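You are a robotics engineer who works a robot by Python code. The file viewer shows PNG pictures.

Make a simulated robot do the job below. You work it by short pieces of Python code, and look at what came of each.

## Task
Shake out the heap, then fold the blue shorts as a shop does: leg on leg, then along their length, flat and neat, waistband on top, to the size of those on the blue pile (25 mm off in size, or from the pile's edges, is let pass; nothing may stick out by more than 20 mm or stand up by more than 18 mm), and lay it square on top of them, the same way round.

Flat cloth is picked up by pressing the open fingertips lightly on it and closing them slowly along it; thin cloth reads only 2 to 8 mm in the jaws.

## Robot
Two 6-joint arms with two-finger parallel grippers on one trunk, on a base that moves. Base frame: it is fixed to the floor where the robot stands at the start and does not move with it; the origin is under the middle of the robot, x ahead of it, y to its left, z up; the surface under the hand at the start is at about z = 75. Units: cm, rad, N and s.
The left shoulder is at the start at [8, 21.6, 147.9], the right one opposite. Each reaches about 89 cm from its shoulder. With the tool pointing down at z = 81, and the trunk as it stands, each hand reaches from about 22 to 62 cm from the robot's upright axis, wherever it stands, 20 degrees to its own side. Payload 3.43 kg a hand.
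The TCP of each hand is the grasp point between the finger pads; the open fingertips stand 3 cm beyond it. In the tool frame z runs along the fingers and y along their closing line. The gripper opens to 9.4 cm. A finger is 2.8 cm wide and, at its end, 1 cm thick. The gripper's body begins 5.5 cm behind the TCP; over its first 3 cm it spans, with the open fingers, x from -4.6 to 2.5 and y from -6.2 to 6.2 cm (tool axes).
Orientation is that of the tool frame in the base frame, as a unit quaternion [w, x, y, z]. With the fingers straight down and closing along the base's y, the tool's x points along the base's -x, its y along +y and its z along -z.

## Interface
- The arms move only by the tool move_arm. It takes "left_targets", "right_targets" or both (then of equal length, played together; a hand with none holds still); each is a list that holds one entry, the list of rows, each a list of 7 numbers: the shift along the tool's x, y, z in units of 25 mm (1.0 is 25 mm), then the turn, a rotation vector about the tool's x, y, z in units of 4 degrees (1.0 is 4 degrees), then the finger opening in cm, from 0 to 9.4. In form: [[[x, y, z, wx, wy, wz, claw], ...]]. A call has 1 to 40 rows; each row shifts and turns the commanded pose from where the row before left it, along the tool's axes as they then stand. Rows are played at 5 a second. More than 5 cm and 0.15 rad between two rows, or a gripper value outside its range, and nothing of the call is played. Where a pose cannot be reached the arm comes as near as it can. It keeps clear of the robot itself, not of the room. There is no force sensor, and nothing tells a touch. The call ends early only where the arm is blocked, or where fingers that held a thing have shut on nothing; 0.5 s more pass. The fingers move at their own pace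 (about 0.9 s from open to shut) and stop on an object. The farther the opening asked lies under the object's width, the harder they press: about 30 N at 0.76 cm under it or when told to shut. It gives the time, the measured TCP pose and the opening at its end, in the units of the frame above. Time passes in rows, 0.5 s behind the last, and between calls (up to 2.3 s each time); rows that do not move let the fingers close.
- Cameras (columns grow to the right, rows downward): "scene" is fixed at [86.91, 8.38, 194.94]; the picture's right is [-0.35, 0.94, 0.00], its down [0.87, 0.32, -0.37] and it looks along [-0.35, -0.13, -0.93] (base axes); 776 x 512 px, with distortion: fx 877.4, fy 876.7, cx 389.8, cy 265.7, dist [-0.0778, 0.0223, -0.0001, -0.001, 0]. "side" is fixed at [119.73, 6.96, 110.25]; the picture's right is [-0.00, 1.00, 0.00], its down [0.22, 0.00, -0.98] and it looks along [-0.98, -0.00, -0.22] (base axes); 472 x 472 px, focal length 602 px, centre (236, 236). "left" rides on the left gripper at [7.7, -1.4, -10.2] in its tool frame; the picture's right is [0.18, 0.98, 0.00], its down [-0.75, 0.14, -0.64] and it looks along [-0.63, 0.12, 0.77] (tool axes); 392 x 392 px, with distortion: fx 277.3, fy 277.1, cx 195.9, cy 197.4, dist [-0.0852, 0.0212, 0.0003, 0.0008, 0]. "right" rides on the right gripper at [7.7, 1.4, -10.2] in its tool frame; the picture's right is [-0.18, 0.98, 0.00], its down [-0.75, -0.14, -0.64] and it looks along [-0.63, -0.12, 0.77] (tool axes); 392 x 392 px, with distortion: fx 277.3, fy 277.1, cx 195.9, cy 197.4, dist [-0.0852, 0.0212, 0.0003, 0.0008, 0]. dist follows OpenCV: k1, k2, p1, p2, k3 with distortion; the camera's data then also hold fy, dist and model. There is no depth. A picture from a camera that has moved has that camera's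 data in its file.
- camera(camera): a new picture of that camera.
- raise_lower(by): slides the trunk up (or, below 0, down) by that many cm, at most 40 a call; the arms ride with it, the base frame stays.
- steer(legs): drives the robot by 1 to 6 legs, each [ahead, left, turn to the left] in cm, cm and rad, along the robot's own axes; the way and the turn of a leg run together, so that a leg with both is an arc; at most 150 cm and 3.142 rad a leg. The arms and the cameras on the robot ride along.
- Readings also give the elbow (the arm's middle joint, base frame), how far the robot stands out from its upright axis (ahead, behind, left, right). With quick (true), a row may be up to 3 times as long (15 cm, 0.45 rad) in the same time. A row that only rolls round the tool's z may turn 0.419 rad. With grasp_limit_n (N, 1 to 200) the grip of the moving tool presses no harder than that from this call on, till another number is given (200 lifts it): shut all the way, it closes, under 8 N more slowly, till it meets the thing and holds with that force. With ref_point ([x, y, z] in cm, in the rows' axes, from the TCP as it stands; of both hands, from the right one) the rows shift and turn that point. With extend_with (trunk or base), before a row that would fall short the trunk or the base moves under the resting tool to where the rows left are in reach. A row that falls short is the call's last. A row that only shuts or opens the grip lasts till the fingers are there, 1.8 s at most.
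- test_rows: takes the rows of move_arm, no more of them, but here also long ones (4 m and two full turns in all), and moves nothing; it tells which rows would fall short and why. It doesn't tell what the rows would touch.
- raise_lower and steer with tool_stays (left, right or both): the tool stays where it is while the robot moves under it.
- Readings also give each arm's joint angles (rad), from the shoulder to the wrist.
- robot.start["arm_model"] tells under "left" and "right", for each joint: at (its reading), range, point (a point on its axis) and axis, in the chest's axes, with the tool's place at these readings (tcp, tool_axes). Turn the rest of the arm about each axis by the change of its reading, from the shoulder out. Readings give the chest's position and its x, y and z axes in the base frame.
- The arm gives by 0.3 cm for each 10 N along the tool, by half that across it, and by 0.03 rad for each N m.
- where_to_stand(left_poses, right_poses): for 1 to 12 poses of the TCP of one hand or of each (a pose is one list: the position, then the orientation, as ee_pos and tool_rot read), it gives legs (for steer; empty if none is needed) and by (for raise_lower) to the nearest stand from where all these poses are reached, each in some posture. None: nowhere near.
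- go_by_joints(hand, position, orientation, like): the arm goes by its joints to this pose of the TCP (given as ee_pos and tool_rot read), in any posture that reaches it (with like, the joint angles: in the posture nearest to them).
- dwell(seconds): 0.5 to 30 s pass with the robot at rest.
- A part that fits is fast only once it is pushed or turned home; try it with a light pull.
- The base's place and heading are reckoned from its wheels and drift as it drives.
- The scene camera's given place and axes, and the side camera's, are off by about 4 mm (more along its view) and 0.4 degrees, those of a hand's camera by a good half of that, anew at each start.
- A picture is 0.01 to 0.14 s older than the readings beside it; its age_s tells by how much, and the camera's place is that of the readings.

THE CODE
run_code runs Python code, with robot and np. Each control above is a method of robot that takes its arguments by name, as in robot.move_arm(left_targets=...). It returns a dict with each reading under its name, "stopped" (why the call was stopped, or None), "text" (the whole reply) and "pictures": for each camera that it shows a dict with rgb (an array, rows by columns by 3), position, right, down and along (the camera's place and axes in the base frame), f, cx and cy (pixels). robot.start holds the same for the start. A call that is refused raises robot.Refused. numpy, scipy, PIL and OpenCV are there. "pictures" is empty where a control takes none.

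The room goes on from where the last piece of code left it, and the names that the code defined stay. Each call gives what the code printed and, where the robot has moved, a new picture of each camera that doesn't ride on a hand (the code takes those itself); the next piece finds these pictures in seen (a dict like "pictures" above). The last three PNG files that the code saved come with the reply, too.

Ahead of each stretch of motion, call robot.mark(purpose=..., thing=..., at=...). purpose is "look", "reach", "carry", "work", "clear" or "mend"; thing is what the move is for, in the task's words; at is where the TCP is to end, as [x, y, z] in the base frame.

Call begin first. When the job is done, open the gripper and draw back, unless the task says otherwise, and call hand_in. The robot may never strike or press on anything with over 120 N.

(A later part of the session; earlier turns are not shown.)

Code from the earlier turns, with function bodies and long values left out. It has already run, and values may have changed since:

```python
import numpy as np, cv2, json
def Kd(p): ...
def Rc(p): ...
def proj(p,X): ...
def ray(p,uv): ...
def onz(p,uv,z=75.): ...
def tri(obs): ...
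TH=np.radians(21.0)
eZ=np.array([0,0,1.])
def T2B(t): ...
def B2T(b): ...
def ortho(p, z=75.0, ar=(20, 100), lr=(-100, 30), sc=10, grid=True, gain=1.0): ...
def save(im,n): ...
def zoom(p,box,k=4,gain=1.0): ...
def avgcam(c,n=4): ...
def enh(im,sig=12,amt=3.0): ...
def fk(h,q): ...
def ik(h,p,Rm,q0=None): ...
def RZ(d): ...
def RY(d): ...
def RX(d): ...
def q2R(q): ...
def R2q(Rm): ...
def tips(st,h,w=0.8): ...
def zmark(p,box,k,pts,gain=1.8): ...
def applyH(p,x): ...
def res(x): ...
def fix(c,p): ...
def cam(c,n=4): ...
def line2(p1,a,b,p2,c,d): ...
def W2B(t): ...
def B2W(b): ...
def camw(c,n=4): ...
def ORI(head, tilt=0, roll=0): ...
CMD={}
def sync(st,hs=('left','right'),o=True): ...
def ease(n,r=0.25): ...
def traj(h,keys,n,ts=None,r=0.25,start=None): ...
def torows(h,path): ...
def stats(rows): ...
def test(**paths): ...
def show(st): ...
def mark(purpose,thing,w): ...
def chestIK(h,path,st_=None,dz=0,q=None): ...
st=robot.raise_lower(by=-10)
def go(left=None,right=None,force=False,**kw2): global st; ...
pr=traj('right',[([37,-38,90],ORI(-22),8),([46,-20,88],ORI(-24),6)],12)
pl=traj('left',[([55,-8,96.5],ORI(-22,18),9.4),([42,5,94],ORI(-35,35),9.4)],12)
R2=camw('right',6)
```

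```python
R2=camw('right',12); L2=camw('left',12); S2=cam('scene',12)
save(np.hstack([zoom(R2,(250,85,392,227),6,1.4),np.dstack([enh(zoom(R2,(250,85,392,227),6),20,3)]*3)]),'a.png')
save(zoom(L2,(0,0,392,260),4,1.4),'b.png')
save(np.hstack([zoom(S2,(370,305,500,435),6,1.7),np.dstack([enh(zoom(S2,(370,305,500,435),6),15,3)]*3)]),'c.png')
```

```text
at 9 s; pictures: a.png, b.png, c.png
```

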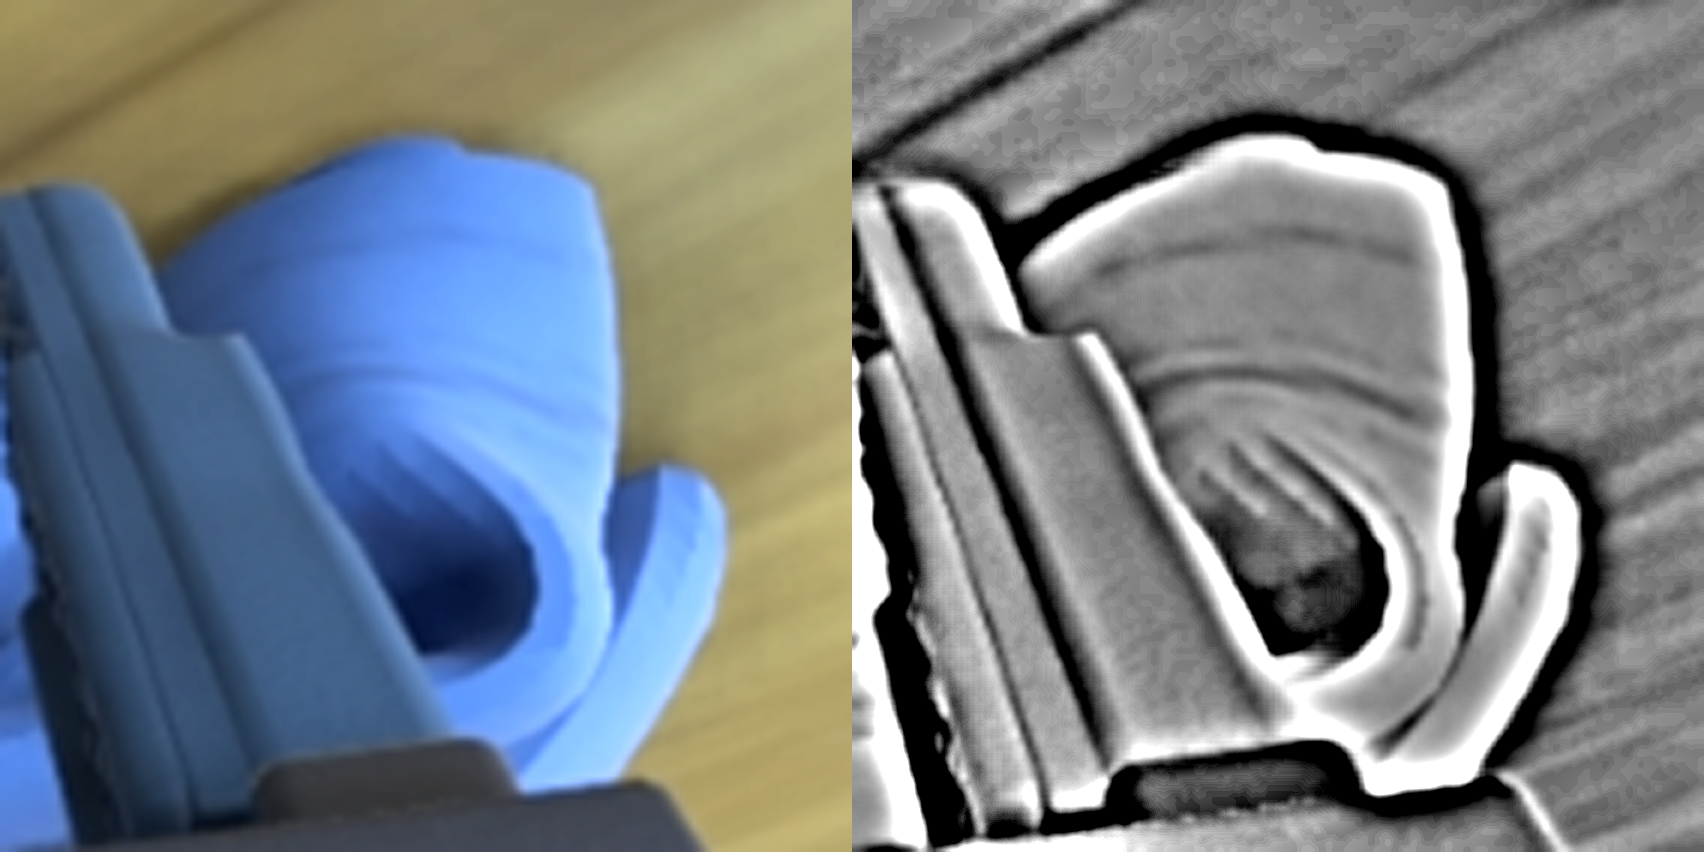

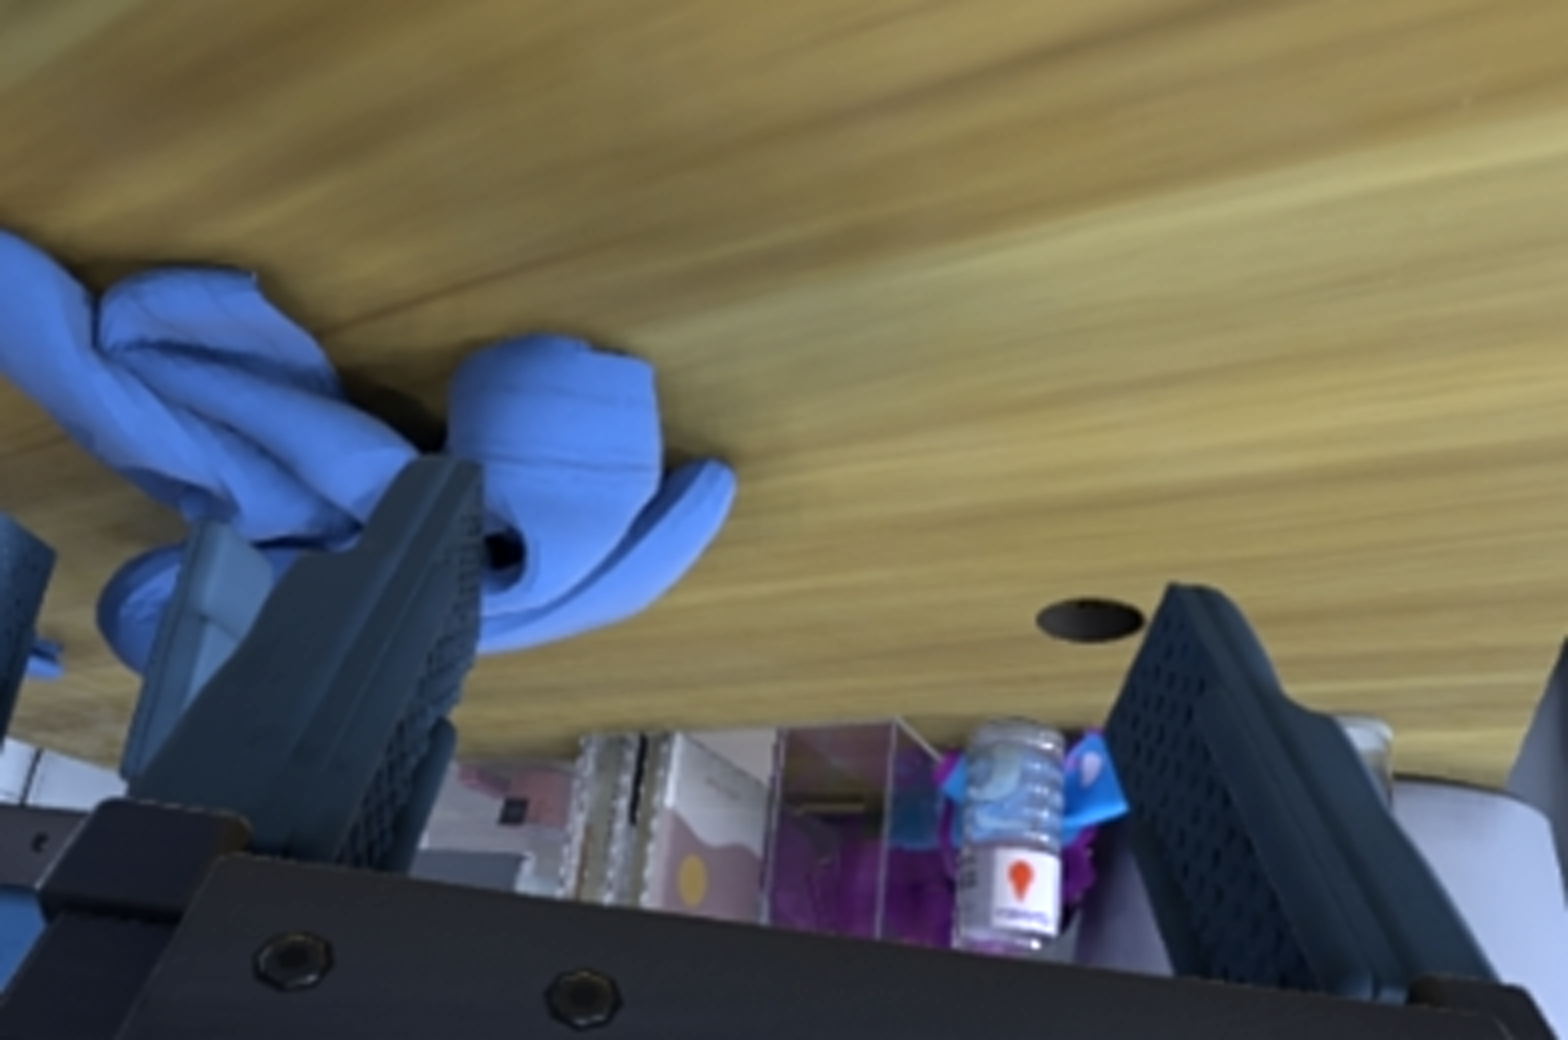

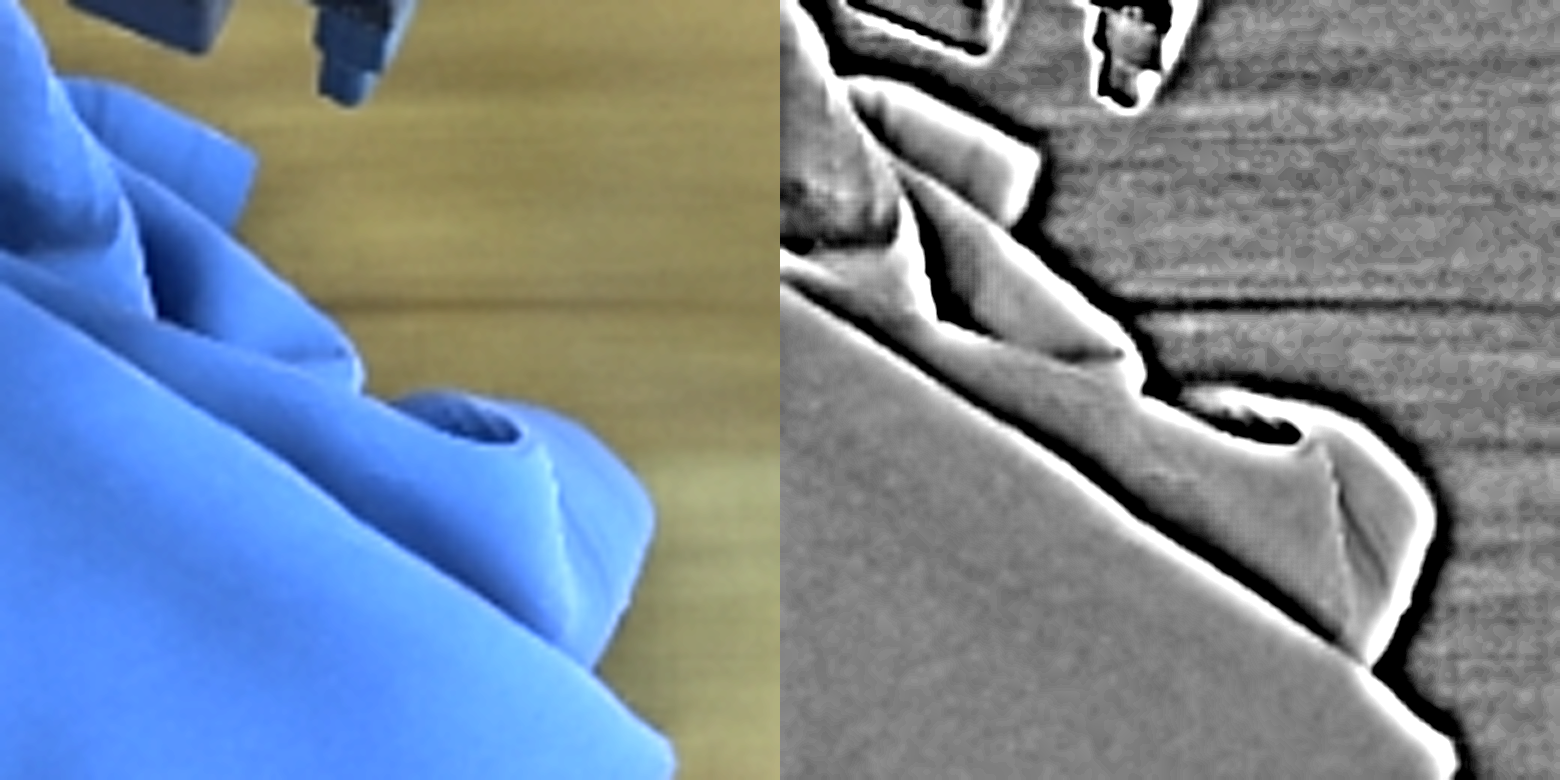

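```python
def T3(name,*o):
    X,e=tri(list(o)); print(name,B2T(X),e); return B2T(X)
z4=lambda u,v:[u/4-.375,v/4-.375]
r6=lambda u,v:[250+u/6-.42,85+v/6-.42]
s6=lambda u,v:[370+u/6-.42,305+v/6-.42]
T3('c1',(R2,z4(852,378)),(L2,z4(255,275)),(S2,s6(256,155)))
T3('c1 band@seam',(R2,z4(657,418)),(L2,z4(135,280)),(S2,s6(108,84)))
T3('c2',(R2,r6(594,187)),(L2,z4(654,366)),(S2,s6(655,515)))
T3('c2 band@seam',(R2,r6(612,425)),(L2,z4(660,472)),(S2,s6(612,628)))
T3('c2 cross',(R2,r6(468,152)),(L2,z4(592,349)))
for nm,p,uv in(('L2 edge',L2,[z4(654,366),z4(590,349),z4(545,334),z4(490,345),z4(455,370)]),('R2 edge',R2,[r6(594,187),r6(468,152),r6(400,137),r6(300,180),r6(170,265)]),('c1 edge L',L2,[z4(255,275),z4(290,320),z4(325,355),z4(340,395)]),('c1 edge R',R2,[z4(852,378),z4(872,430),z4(885,540)])):
    print(nm);print(B2T(onz(p,uv,75.2)))
print('band R', B2T(onz(R2,[r6(612,425),r6(500,385),r6(400,372),r6(300,385)],78.5)))
print('band L', B2T(onz(L2,[z4(660,472),z4(600,466),z4(540,462),z4(490,460)],78.5)))
T3('top',(R2,r6(585,640)),(L2,z4(540,590)),(S2,s6(540,440)))
save(np.hstack([ortho(R2,76,(38,66),(-34,-4),24,gain=1.4),ortho(S2,76,(38,66),(-34,-4),24,gain=1.6)]),'a.png')
```

```text
c1 [ 47.1  -18.76  75.82] [0.11, 0.09, 0.07]
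c1 band@seam [ 45.41 -22.3   76.25] [0.19, 0.11, 0.12]
c2 [55.8  -9.73 75.19] [0.21, 0.19, 0.11]
c2 band@seam [ 58.76 -11.04  77.07] [0.33, 0.3, 0.07]
c2 cross [ 54.38 -11.26  75.07] [0.21, 0.21]
L2 edge
[[ 56.    -9.67  75.2 ]
 [ 54.51 -11.25  75.2 ]
 [ 53.36 -12.23  75.2 ]
 [ 53.16 -14.42  75.2 ]
 [ 53.82 -16.59  75.2 ]]
R2 edge
[[ 55.65  -9.93  75.2 ]
 [ 54.06 -11.36  75.2 ]
 [ 53.29 -12.13  75.2 ]
 [ 53.1  -13.6   75.2 ]
 [ 53.28 -15.78  75.2 ]]
c1 edge L
[[ 47.58 -19.48  75.2 ]
 [ 49.62 -20.22  75.2 ]
 [ 51.48 -20.58  75.2 ]
 [ 53.45 -21.99  75.2 ]]
c1 edge R
[[ 47.29 -18.96  75.2 ]
 [ 48.49 -19.22  75.2 ]
 [ 50.87 -20.36  75.2 ]]
band R [[ 57.11 -11.51  78.5 ]
 [ 55.57 -12.66  78.5 ]
 [ 54.58 -13.76  78.5 ]
 [ 54.   -14.99  78.5 ]]
band L [[ 57.31  -9.7   78.5 ]
 [ 56.37 -11.5   78.5 ]
 [ 55.52 -13.4   78.5 ]
 [ 54.86 -15.05  78.5 ]]
top [ 56.06 -13.14  83.02] [0.36, 0.25, 0.25]
at 9 s; pictures: a.png
```

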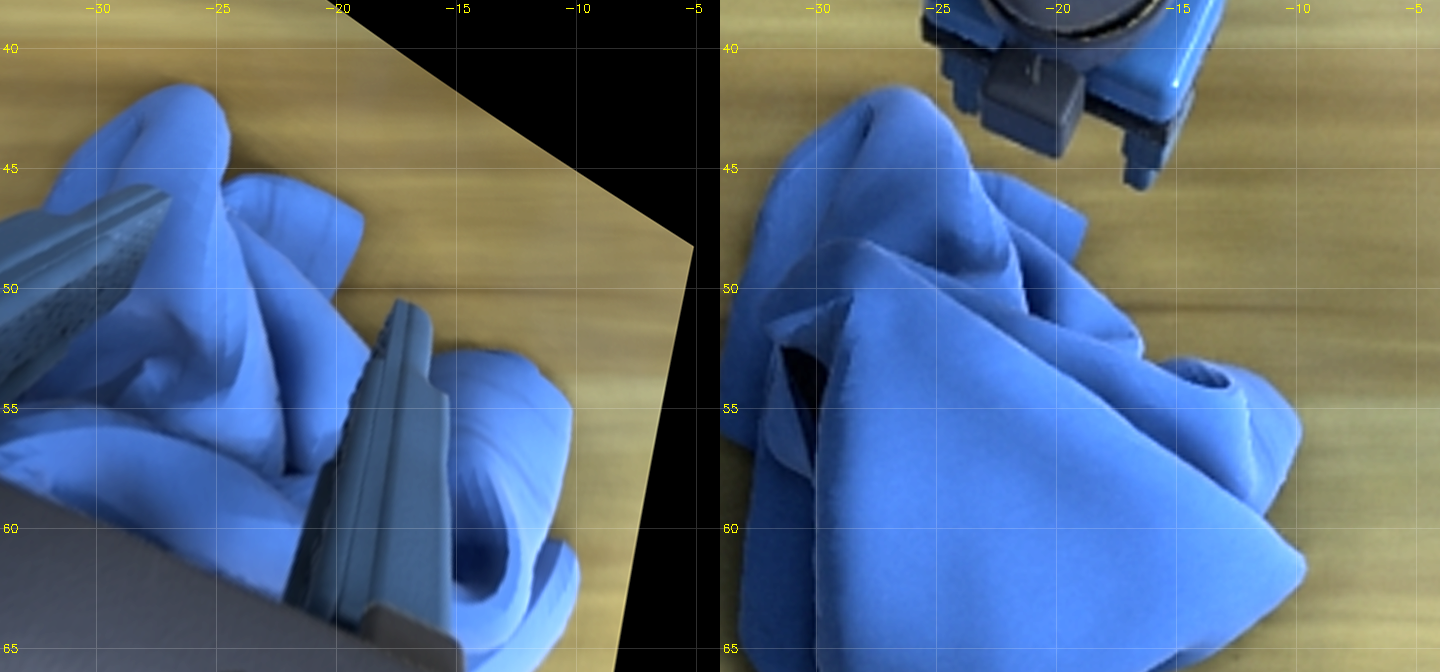

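```python
def curve(pts,n=200):
    pts=np.array(pts,float); d=np.r_[0,np.cumsum(np.linalg.norm(np.diff(pts,axis=0),axis=1))]
    t=np.linspace(0,d[-1],n); return np.c_[np.interp(t,d,pts[:,0]),np.interp(t,d,pts[:,1])]
cs=curve([s6(655,515),s6(640,565),s6(612,628),s6(592,665),s6(575,630),s6(562,560),s6(555,480),s6(540,440),s6(500,455),s6(440,440)])
cr=curve([r6(594,187),r6(615,320),r6(612,425),r6(605,520),r6(608,600),r6(590,660),r6(540,715),r6(480,745)])
for uv in [(654,366),(658,420),(661,472),(655,500),(630,535),(590,572),(540,600),(490,612)]:
    d=ray(L2,z4(*uv))[0]; ts=np.linspace(15,45,300); X=L2['position']+ts[:,None]*d
    e1=np.min(np.linalg.norm(proj(S2,X)[:,None]-cs[None],axis=2),1)*0.14
    e2=np.min(np.linalg.norm(proj(R2,X)[:,None]-cr[None],axis=2),1)*0.09
    i=np.argmin(e1**2+e2**2); print(uv,B2T(X[i]),e1[i].round(2),e2[i].round(2))
```

```text
(654, 366) [56.29 -9.91 74.94] 0.07 0.03
(658, 420) [ 57.78 -10.52  75.98] 0.03 0.03
(661, 472) [ 59.64 -11.43  76.79] 0.11 0.06
(655, 500) [ 59.88 -11.68  77.78] 0.19 0.34
(630, 535) [ 59.49 -12.23  79.34] 0.27 0.33
(590, 572) [ 58.3  -12.75  81.34] 0.34 0.57
(540, 600) [ 56.54 -13.16  83.19] 0.39 0.59
(490, 612) [ 56.08 -14.84  83.65] 0.02 0.15
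at 9 s; pictures: none, as the robot has not moved
```

```python
def hv(d): return np.array([np.cos(np.radians(d)),np.sin(np.radians(d)),0])
def tcp_at(rear,head,tilt,z=75.0):
    # TCP so that the fingertips' rear (low) edge is at 'rear' (a,l) and height z
    t=np.radians(tilt); p=np.array([rear[0],rear[1],z],float)
    return p+hv(head)*(1.3*np.cos(t)-3*np.sin(t))+eZ*(1.3*abs(np.sin(t))+3*np.cos(t))
def axisT(Rm): return B2T(Rm[:,2])
c2=np.array([56.0,-9.8,0]); c1=np.array([47.1,-18.8,0])
gL=c2+0.2*hv(-113)+0.3*hv(-23)
gR=c1-0.3*hv(-23)+0.7*hv(-113)
preL=tcp_at(gL,-113,24)-6.0*axisT(ORI(-113,24))
preR=tcp_at(gR,-23,14)-5.5*axisT(ORI(-23,14))
print(preL,preR)
pl=traj('left',[([52,1,89],ORI(-80,27),7),(preL,ORI(-113,24),5.4)],14)
pr=traj('right',[(preR,ORI(-23,14),4.8)],14)
test(left=pl,right=pr)
print(chestIK('right',pr)[[0,6,13]]);print(chestIK('left',pl)[[0,4,8,13]])
fl=traj('left',[(tcp_at(gL,-113,12),ORI(-113,12),5.4)],5,start=pl[-1]); fr=traj('right',[(tcp_at(gR,-23,8),ORI(-23,8),4.8)],5,start=pr[-1])
test(left=pl+fl,right=pr+fr)
```

```text
[57.16 -7.82 83.75] [ 45.82 -19.02  83.56]
left_targets 14 (np.float64(2.46), np.float64(0.121))
right_targets 14 (np.float64(0.4), np.float64(0.022))
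right hand would fall short: row 7, 8, 9, 10, 11, 12 (row 7: the arm would meet the robot's body; short by 0.4 cm and 0.017 rad; no clear posture reaches the last pose from here; it does with the base 0.0 cm ahead and 10.0 to the left; it does with the tool turned by [0.192, 0.175, 0.052] rad about the base axes; with extend_with the robot looks for a place from which the rows are in reach)
[[-0.96  0.62  1.   -0.01 -1.61  1.    0.  ]
 [-1.01  0.59  0.99 -0.11 -1.51  1.04  0.  ]
 [-1.05  0.56  0.94 -0.22 -1.39  1.1   0.  ]]
[[ 1.27 -0.14  2.12  0.64 -1.89 -1.32  0.  ]
 [ 1.08  0.03  1.89  0.57 -1.95 -1.55  0.  ]
 [ 0.85  0.2   1.59  0.45 -1.95 -1.87  0.  ]
 [ 0.61  0.31  1.31  0.35 -1.86 -2.14  0.  ]]
left_targets 19 (np.float64(2.46), np.float64(0.121))
right_targets 19 (np.float64(1.39), np.float64(0.026))
right hand would fall short: row 7, 8, 9, 10, 11, 12 (row 7: the arm would meet the robot's body; short by 0.4 cm and 0.017 rad; no clear posture reaches the last pose from here; it does with the base 0.0 cm ahead and 10.0 to the left; it does with the tool turned by [0.524, -0.017, 0.07] rad about the base axes; with extend_with the robot looks for a place from which the rows are in reach)
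at 9 s; pictures: scene, side
```

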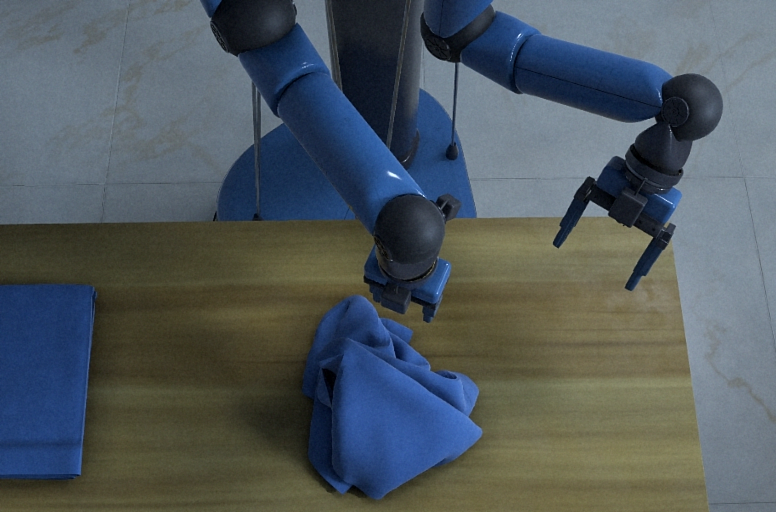

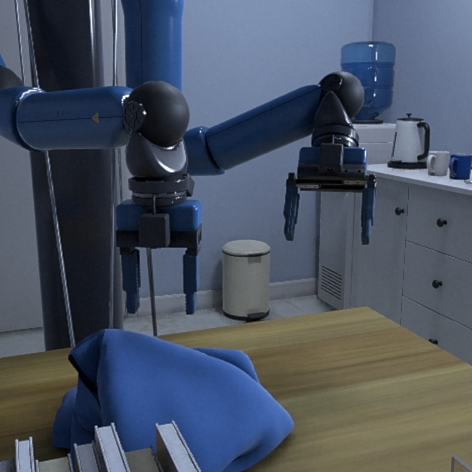

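```python
def basepose(s_=None):
    s_=s_ or st; c=B2W(s_['chest position']); ax=np.array(s_['chest axes'][0])
    return c[0],c[1],np.degrees(np.arctan2(ax[1],ax[0])-TH)
def leg_to(a,l,head):
    a0,l0,h0=basepose(); d=RZ(-h0)[:2,:2]@np.array([a-a0,l-l0]); th=np.radians(head-h0)
    if abs(th)>1e-4:
        M=np.array([[np.sin(th),-(1-np.cos(th))],[1-np.cos(th),np.sin(th)]])/th; d=np.linalg.solve(M,d)
    return [float(d[0]),float(d[1]),float(th)]
print(basepose(),leg_to(5,-19,0))
mark("reach","waistband corners of the blue shorts",[46,-20,88])
st=robot.steer(legs=[leg_to(5,-19,0)],tool_stays='both'); print(st['text']); show(st); print(basepose())
R3=camw('right',6); L3=camw('left',6); S3=cam('scene',4); D3=cam('side',3)
save(np.hstack([zoom(L3,(0,0,392,260),2,1.4),zoom(R3,(0,0,392,260),2,1.4)]),'a.png')
```

```text
(np.float64(-0.20036687242842274), np.float64(-27.82625464454354), np.float64(-21.63602063153708)) [3.4719389947580304, 9.70300236374556, 0.3776197970497449]
clock: 10.2
left_ee_pos: [37.72, 19.25, 93.91]
left_tool_rot: [0.298, 0.118, 0.947, -0.037]
left_opening: 9.39
left_joint angles: [1.194, -0.208, 0.0, 2.182, 0.635, -1.852, -1.265]
left_elbow: [16.3, -6.9, 101.7]
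right_ee_pos: [50.48, -2.67, 88.08]
right_tool_rot: [0.001, 0.027, 1.0, 0.001]
right_opening: 6.0
right_joint angles: [-0.909, 0.529, 0.0, 1.161, 0.0, -1.688, 1.007]
right_elbow: [31.9, -28.8, 108.5]
trunk travel left (down, up): [-71.1, 12.9]
robot x, y, heading: [10.85, -25.31, 0.044]
stands out: [46.0, 39.0, 52.0, 38.0]
chest position: [10.53, -25.06, 137.92]
chest axes: [[0.999, 0.044, -0.0003], [-0.044, 0.999, -0.0007], [0.0002, 0.0007, 1.0]]
cut short: leg 1
left W [42.11  5.05 93.91] err [ 0.11  0.05 -0.09] rot err 0.2 open 9.39 q [1.194, -0.208, 0.0, 2.182, 0.635, -1.852, -1.265]
right W [ 46.17 -19.98  88.08] err [0.17 0.02 0.08] rot err 0.2 open 6.0 q [-0.909, 0.529, 0.0, 1.161, 0.0, -1.688, 1.007]
clock 10.2 chest [  0.85 -26.57 137.92] stopped None
(np.float64(0.8499010754103088), np.float64(-26.569139996731884), np.float64(-18.478092051959578))
at 10 s; pictures: scene, side, a.png
```

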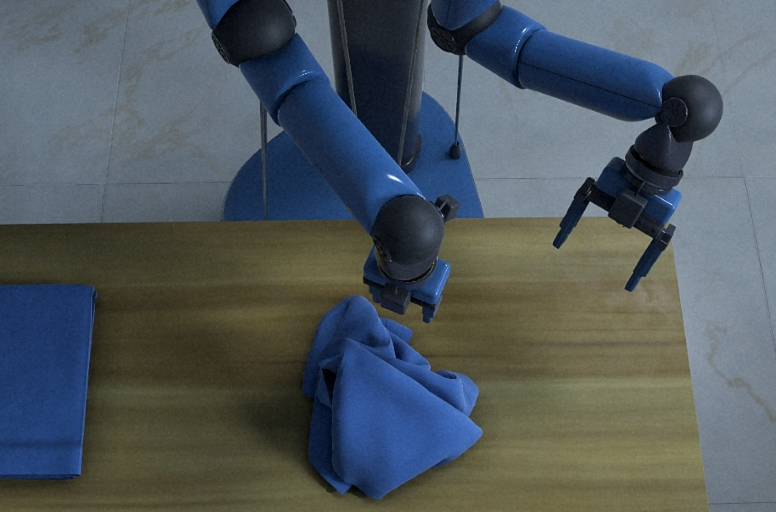

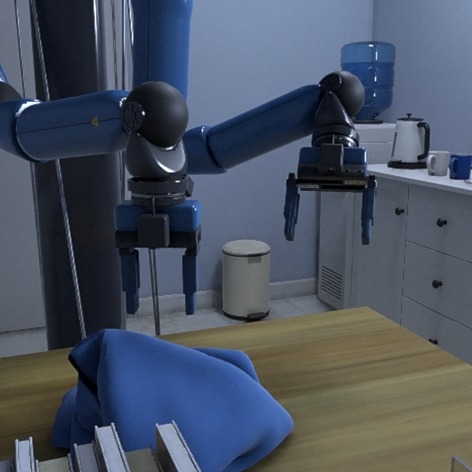

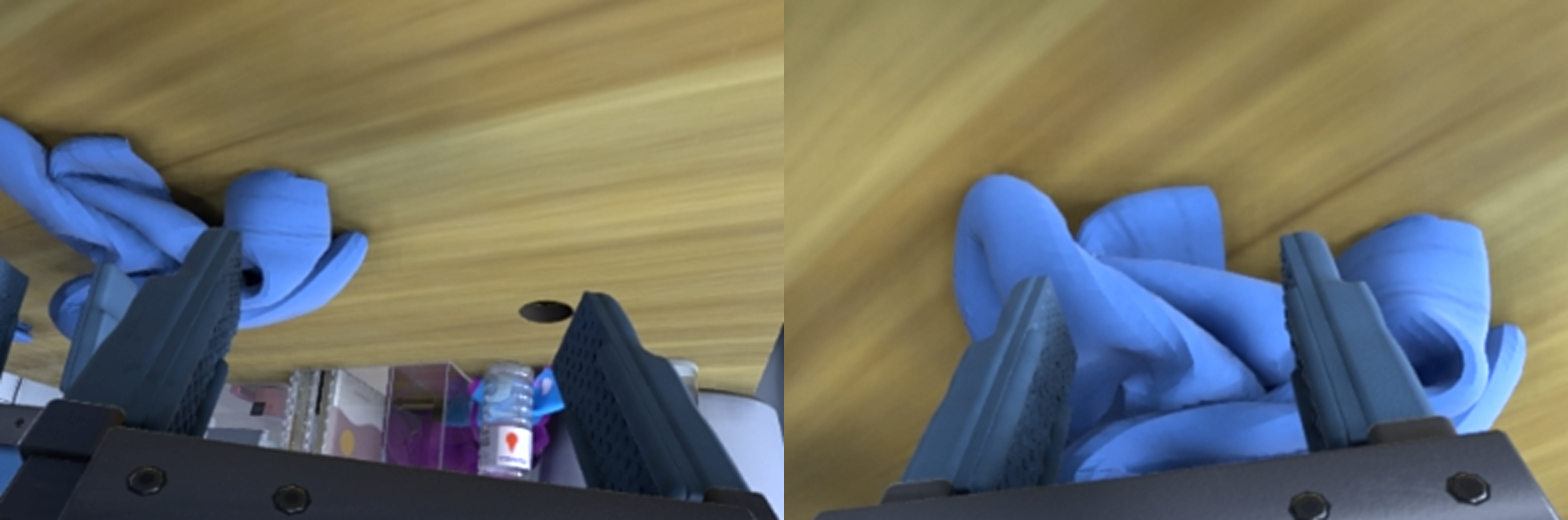

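```python
sync(st,o=False)
pl=traj('left',[([52,1,89],ORI(-80,27),7),(preL,ORI(-113,24),5.4)],14)
pr=traj('right',[(preR,ORI(-23,12),4.8)],14)
fl=traj('left',[(tcp_at(gL,-113,12),ORI(-113,12),5.4)],5,start=pl[-1]); fr=traj('right',[(tcp_at(gR,-23,8),ORI(-23,8),4.8)],5,start=pr[-1])
test(left=pl+fl,right=pr+fr)
print(chestIK('right',pr+fr)[[0,6,13,18]]);print(chestIK('left',pl+fl)[[0,4,8,13,18]])
print(B2T(onz(R3,[z4(852,374)],75.82)),B2T(onz(L3,[z4(255,275)],75.82)))
```

```text
left_targets 19 (np.float64(2.45), np.float64(0.121))
right_targets 19 (np.float64(1.39), np.float64(0.018))
every row is in reach
[[-0.91  0.53  1.16 -0.01 -1.68  1.01  0.  ]
 [-0.95  0.5   1.14 -0.09 -1.58  1.04  0.  ]
 [-1.    0.48  1.09 -0.18 -1.47  1.09  0.  ]
 [-0.95  0.59  0.73 -0.13 -1.25  1.06  0.  ]]
[[ 1.17 -0.19  2.16  0.63 -1.86 -1.29  0.  ]
 [ 0.98 -0.    1.93  0.57 -1.93 -1.51  0.  ]
 [ 0.75  0.17  1.63  0.46 -1.94 -1.83  0.  ]
 [ 0.51  0.29  1.33  0.36 -1.85 -2.1   0.  ]
 [ 0.37  0.2   1.33  0.19 -1.62 -2.02  0.  ]]
[[ 47.16 -18.83  75.82]] [[ 47.01 -18.45  75.82]]
at 10 s; pictures: scene, side
```

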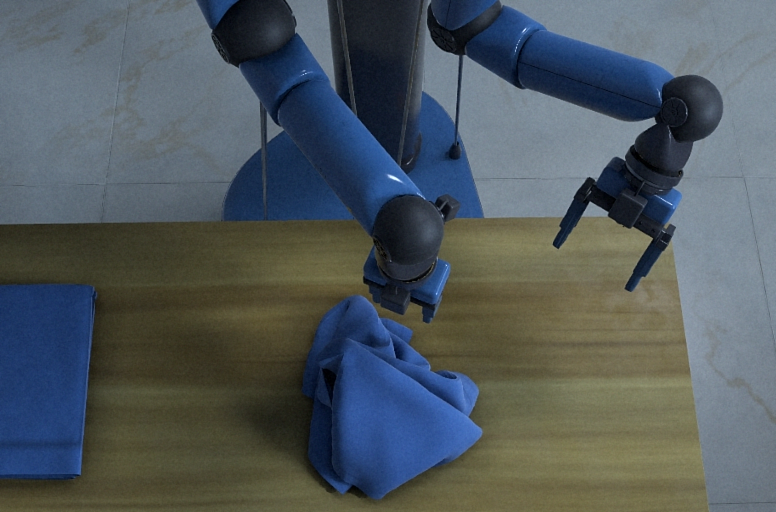

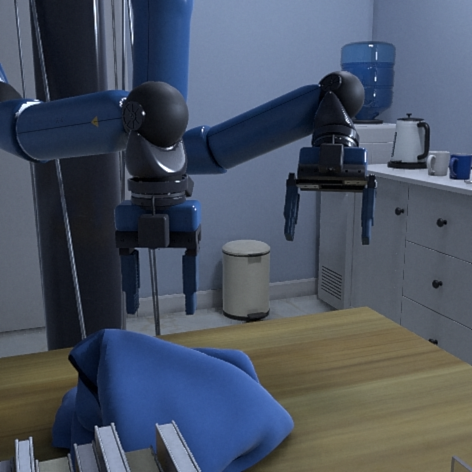

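```python
mark("reach","waistband corners of the blue shorts",tcp_at(gL,-113,12))
go(left=pl,right=pr)
R4=camw('right',6); L4=camw('left',6); S4=cam('scene',3)
def foot(tcp,Rm,o):
    out=[]
    for sy in(-1,1):
        out.append([T2B(tcp)+Rm@np.array([sx*1.3,sy*(o/2+t),3.0]) for sx,t in((-1,0),(1,0),(1,1),(-1,1))])
    return np.array(out)
def zfoot(p,box,k,fs,gain=1.4):
    im=zoom(p,box,k,gain).copy()
    for f in fs:
        uv=(proj(p,f)+.5-np.array(box[:2]))*k
        cv2.polylines(im,[uv.round().astype(np.int32)],True,(255,60,0),1)
    return im
save(np.hstack([zfoot(L4,(60,30,330,250),3,foot(tcp_at(gL,-113,12),ORI(-113,12),5.4)),zfoot(R4,(60,30,330,250),3,foot(tcp_at(gR,-23,8),ORI(-23,8),4.8))]),'a.png')
```

```text
left W [57.11 -7.94 83.73] err [-0.05 -0.11 -0.02] rot err 0.4 open 5.4 q [0.51, 0.297, 0.0, 1.33, 0.361, -1.857, -2.096]
right W [ 45.87 -19.12  83.76] err [ 0.05 -0.1   0.2 ] rot err 0.8 open 5.02 q [-0.991, 0.48, 0.0, 1.094, -0.176, -1.482, 1.082]
clock 13.4 chest [  0.84 -26.64 137.92] stopped None
["left joints allow a turn about the tool's z of: [0.873, -5.061]", "right joints allow a turn about the tool's z of: [1.92, -4.014]"]
at 13 s; pictures: scene, side, a.png
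```

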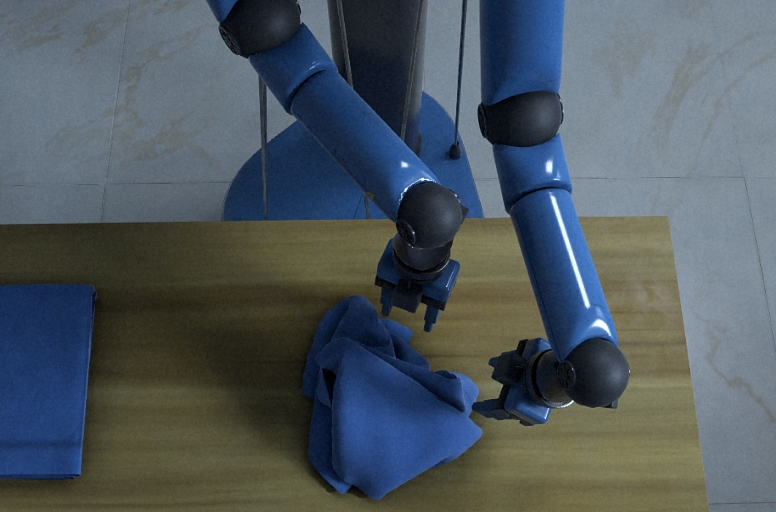

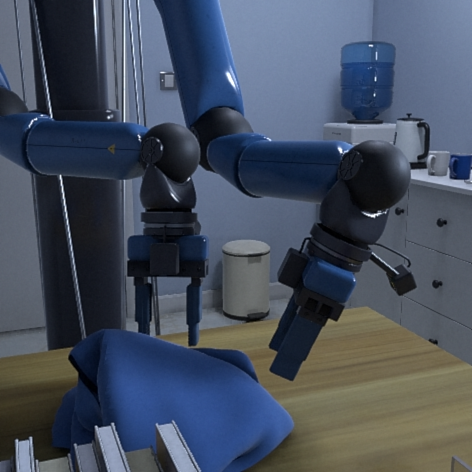

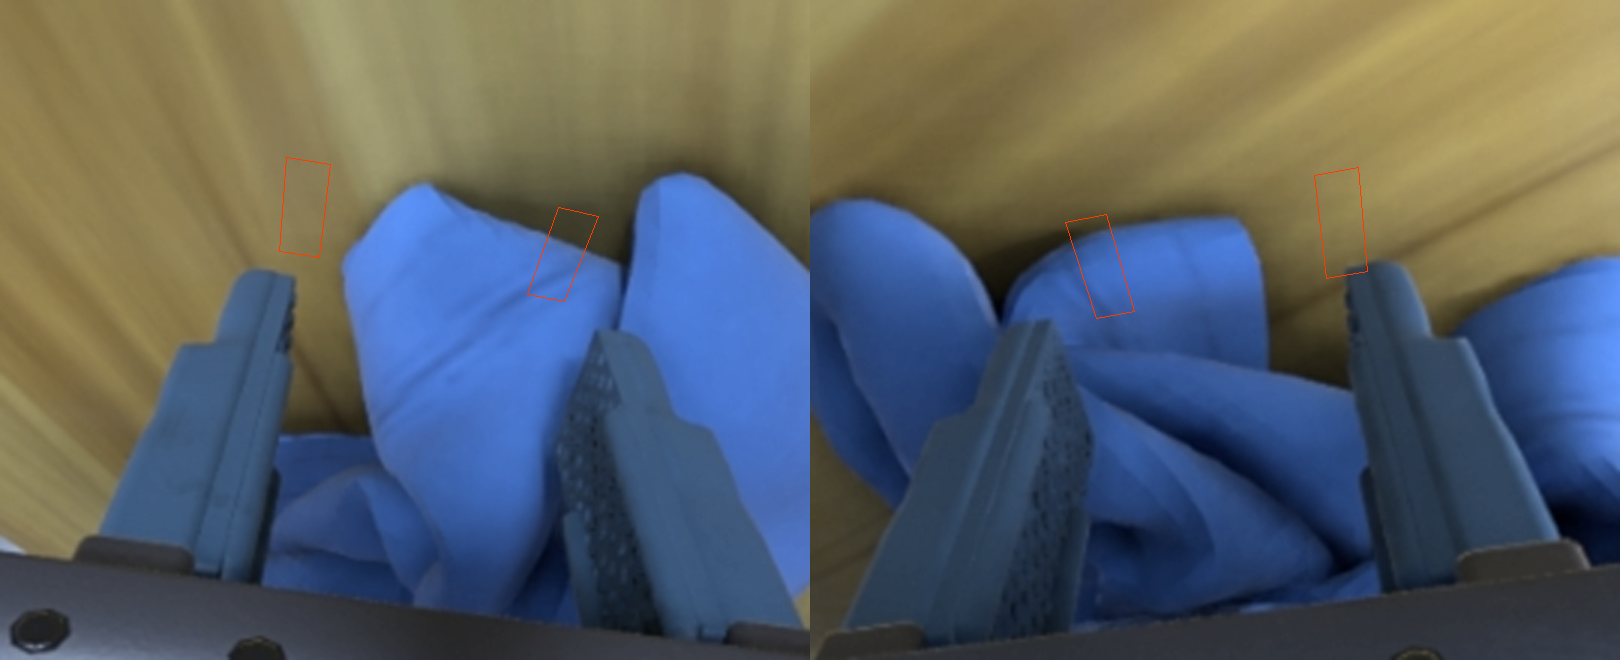

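```python
gL2=gL+0.5*hv(-113); gR2=gR+0.25*hv(-23)
fl=traj('left',[(tcp_at(gL2,-113,22,77.2),ORI(-113,22),5.4),(tcp_at(gL2,-113,10,75.05),ORI(-113,10),5.4)],7)
fr=traj('right',[(tcp_at(gR2,-23,6,75.05),ORI(-23,6),5.0)],7)
go(left=fl,right=fr)
R5=camw('right',4); L5=camw('left',4)
save(np.hstack([zoom(L5,(60,30,330,250),3,1.4),zoom(R5,(60,30,330,250),3,1.4)]),'a.png')
```

```text
left W [ 55.72 -11.38  78.53] err [ 0.01 -0.12  0.3 ] rot err 0.3 open 5.4 q [0.339, 0.183, 0.0, 1.367, 0.161, -1.62, -1.99]
right W [ 47.5  -19.85  78.5 ] err [-0.19 -0.04  0.33] rot err 0.4 open 5.02 q [-0.927, 0.613, 0.0, 0.703, -0.086, -1.262, 1.026]
clock 15.0 chest [  0.65 -26.67 137.94] stopped None
["left joints allow a turn about the tool's z of: [0.873, -4.887]", "right joints allow a turn about the tool's z of: [1.92, -4.014]"]
at 15 s; pictures: scene, side, a.png
```

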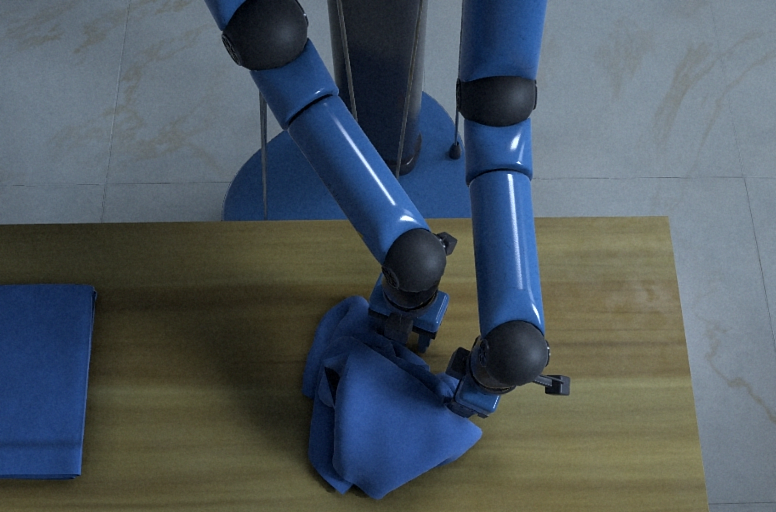

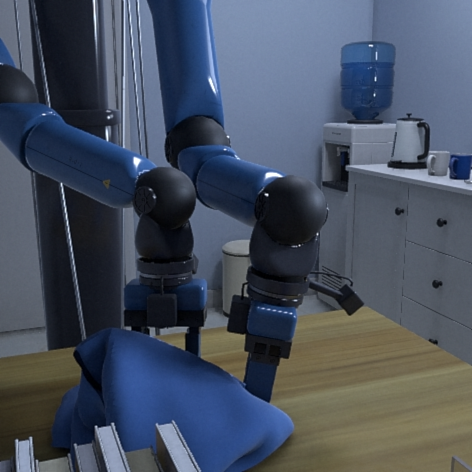

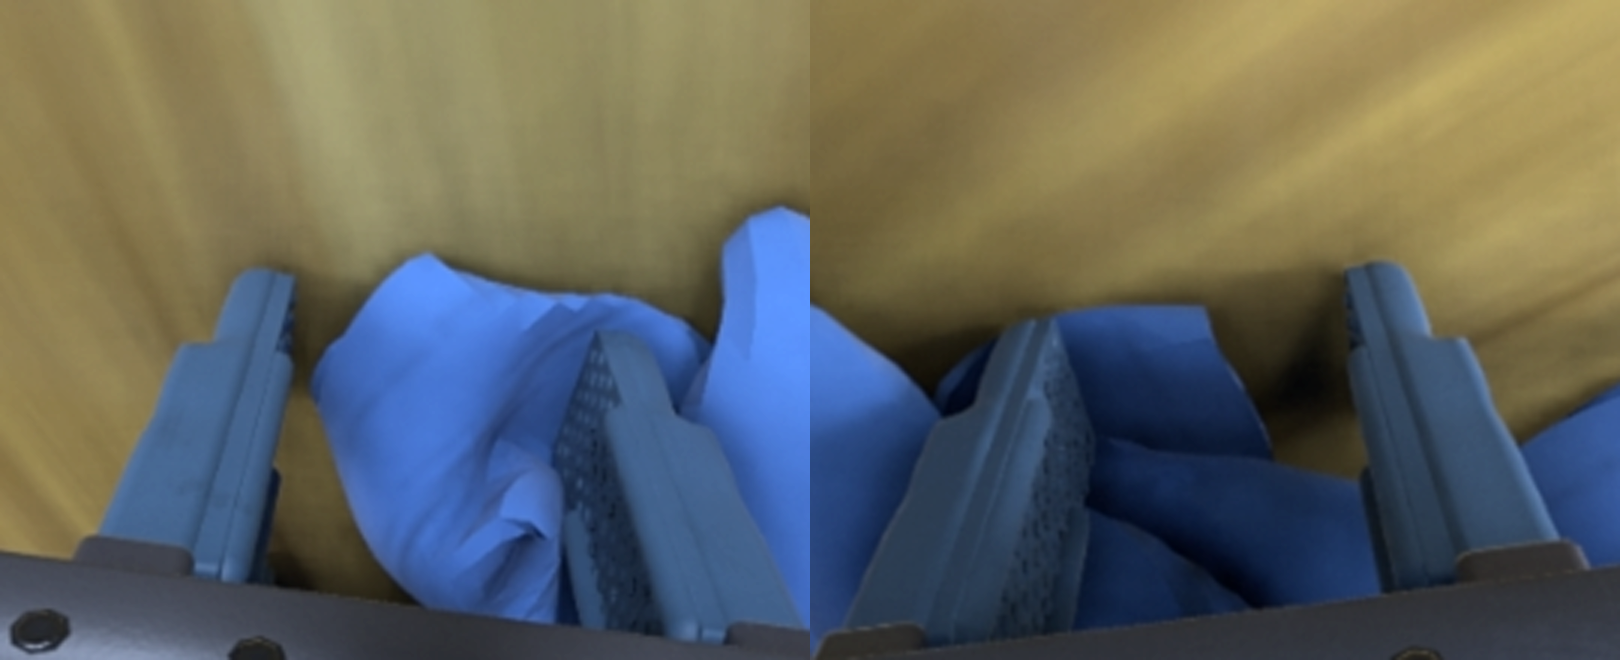

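```python
def closing(h,os_,dp=(0,0,0)):
    p,Rm,o=CMD[h]; n=len(os_)
    return [(p+T2B(dp)*(i+1)/n,Rm,oo) for i,oo in enumerate(os_)]
go(left=closing('left',[4.7,4.0,3.3,2.6,1.9,0,0]),right=closing('right',[4.4,3.8,3.2,2.5,1.9,0,0],-0.2*hv(-23)))
R5=camw('right',4); L5=camw('left',4)
save(np.hstack([zoom(L5,(60,30,330,250),3,1.4),zoom(R5,(60,30,330,250),3,1.4)]),'a.png')
```

```text
left W [ 55.82 -11.37  78.63] err [ 0.11 -0.11  0.4 ] rot err 0.6 open 0.8 q [0.34, 0.18, 0.0, 1.375, 0.162, -1.618, -1.991]
right W [ 47.43 -19.82  78.42] err [-0.07 -0.09  0.25] rot err 0.1 open 1.03 q [-0.932, 0.613, 0.0, 0.702, -0.094, -1.264, 1.037]
clock 22.7 chest [  0.72 -26.68 137.93] stopped None
["left joints allow a turn about the tool's z of: [0.873, -4.887]", "right joints allow a turn about the tool's z of: [1.92, -4.014]"]
at 23 s; pictures: scene, side, a.png
```

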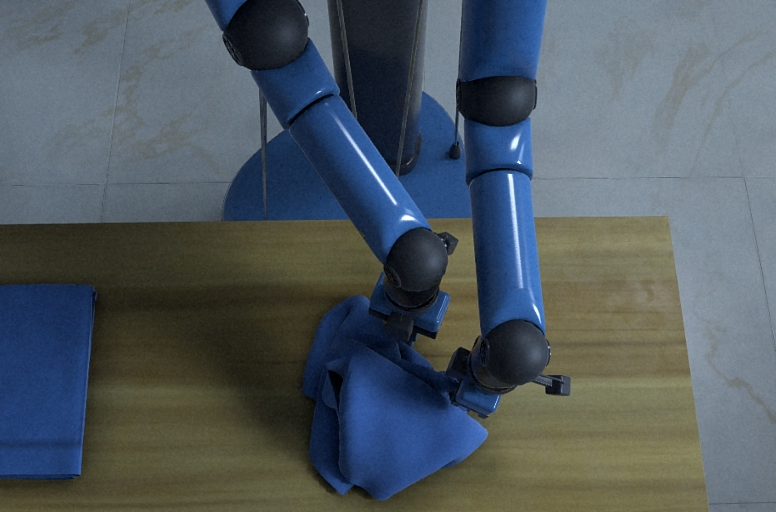

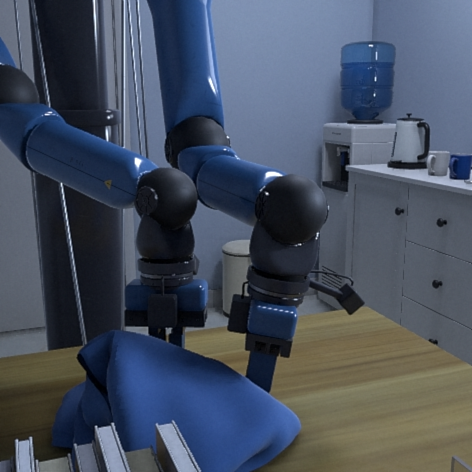

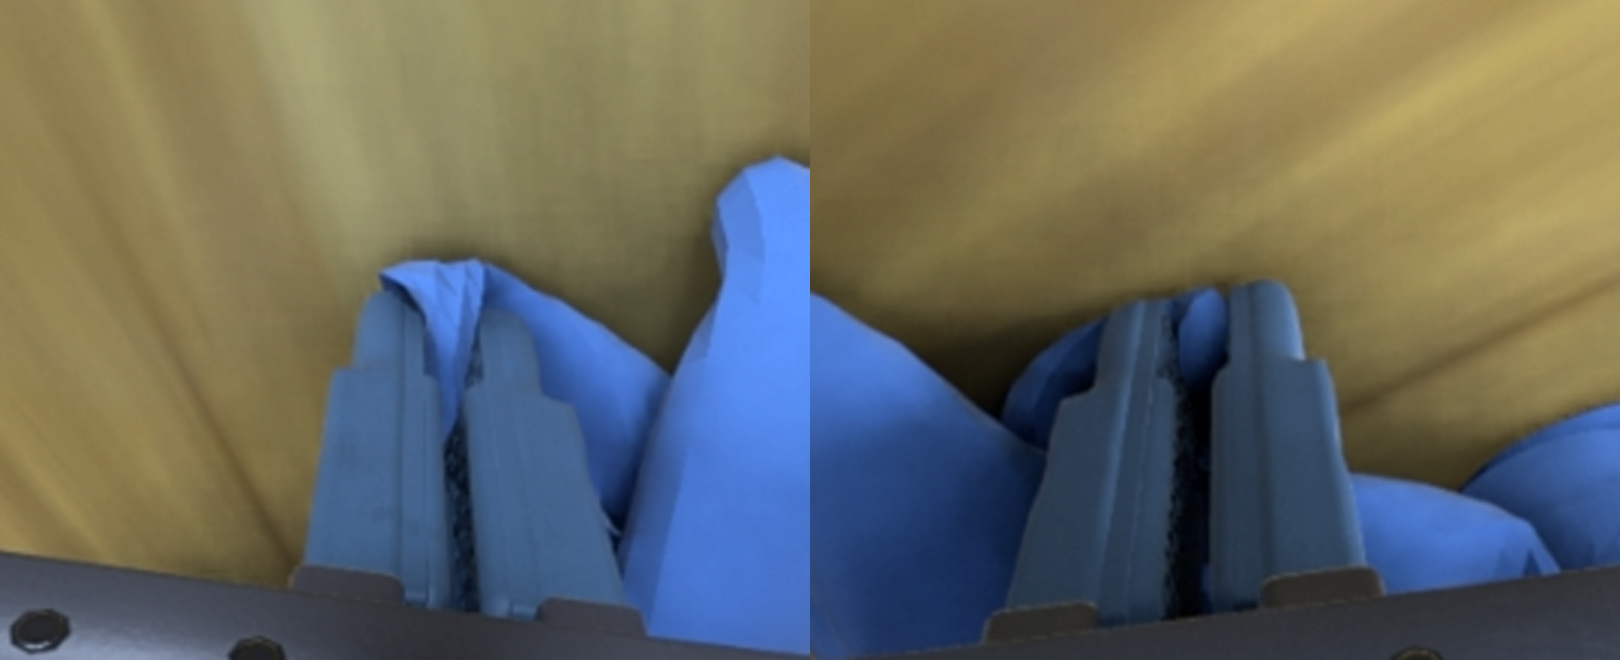

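```python
mark("work","blue shorts (shake out the heap)",[49,-3,98])
pl=traj('left',[([54,-8,83],ORI(-105,8),0),([50,-3,90],ORI(0,8,-95),0),([50,-2,98],ORI(0,28,-90),0)],16)
pr=traj('right',[([44.5,-21.5,83],ORI(-15,5,12),0),([42,-29,90],ORI(0,12,35),0),([46,-37,98],ORI(0,28,80),0)],16)
test(left=pl,right=pr)
print(chestIK('right',pr)[::3]);print(chestIK('left',pl)[::3])
```

```text
left_targets 16 (np.float64(2.26), np.float64(0.067))
right_targets 16 (np.float64(2.36), np.float64(0.143))
every row is in reach
[[-0.93  0.58  0.77 -0.09 -1.3   0.98  0.  ]
 [-0.93  0.43  1.17 -0.07 -1.54  0.65  0.  ]
 [-0.89  0.26  1.56 -0.1  -1.68  0.17  0.  ]
 [-0.82  0.16  1.81 -0.15 -1.74 -0.33  0.  ]
 [-0.74  0.12  1.96 -0.18 -1.7  -0.82  0.  ]
 [-0.67  0.13  2.   -0.16 -1.66 -1.1   0.  ]]
[[ 0.35  0.18  1.39  0.16 -1.63 -1.98  0.  ]
 [ 0.4   0.12  1.56  0.14 -1.74 -1.91  0.  ]
 [ 0.47  0.01  1.85  0.08 -1.81 -1.87  0.  ]
 [ 0.52 -0.07  2.07  0.04 -1.81 -1.82  0.  ]
 [ 0.56 -0.13  2.24  0.09 -1.73 -1.81  0.  ]
 [ 0.58 -0.17  2.32  0.12 -1.68 -1.79  0.  ]]
at 23 s; pictures: scene, side
```

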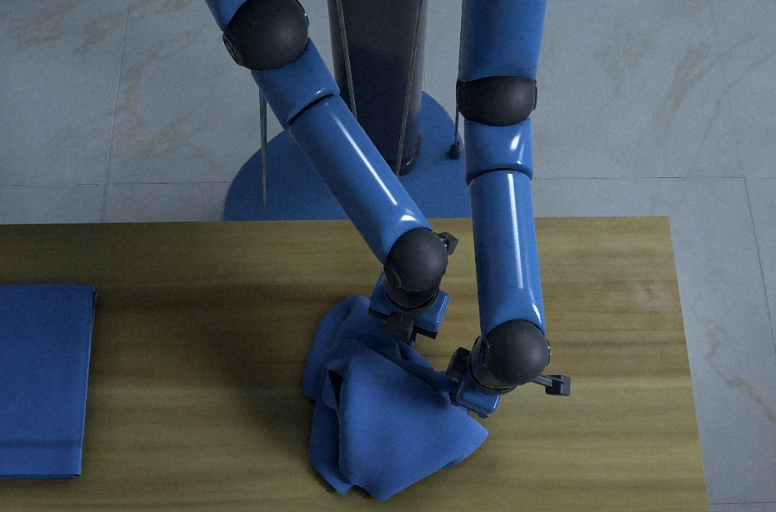

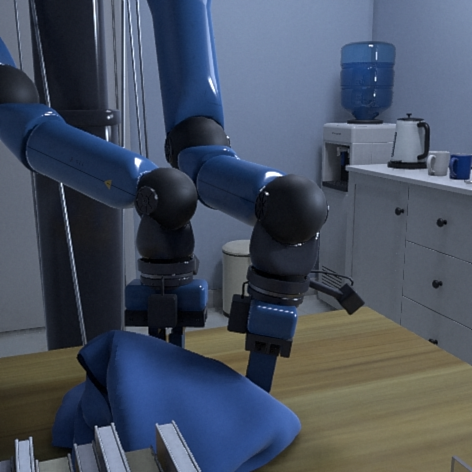

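```python
go(left=pl,right=pr)
R5=camw('right',3); L5=camw('left',3)
save(np.hstack([zoom(L5,(0,0,392,260),2,1.4),zoom(R5,(0,0,392,260),2,1.4)]),'a.png')
```

```text
left W [49.84 -2.63 98.02] err [-0.16 -0.63  0.02] rot err 1.5 open 0.27 q [0.579, -0.171, 0.0, 2.332, 0.143, -1.695, -1.787]
right W [ 46.   -36.52  98.19] err [0.   0.48 0.19] rot err 1.7 open 1.03 q [-0.668, 0.129, 0.0, 2.007, -0.134, -1.669, -1.11]
clock 26.3 chest [  0.81 -26.65 137.92] stopped None
["left joints allow a turn about the tool's z of: [1.222, -4.712]", "right joints allow a turn about the tool's z of: [4.014, -1.745]"]
at 27 s; pictures: scene, side, a.png
```

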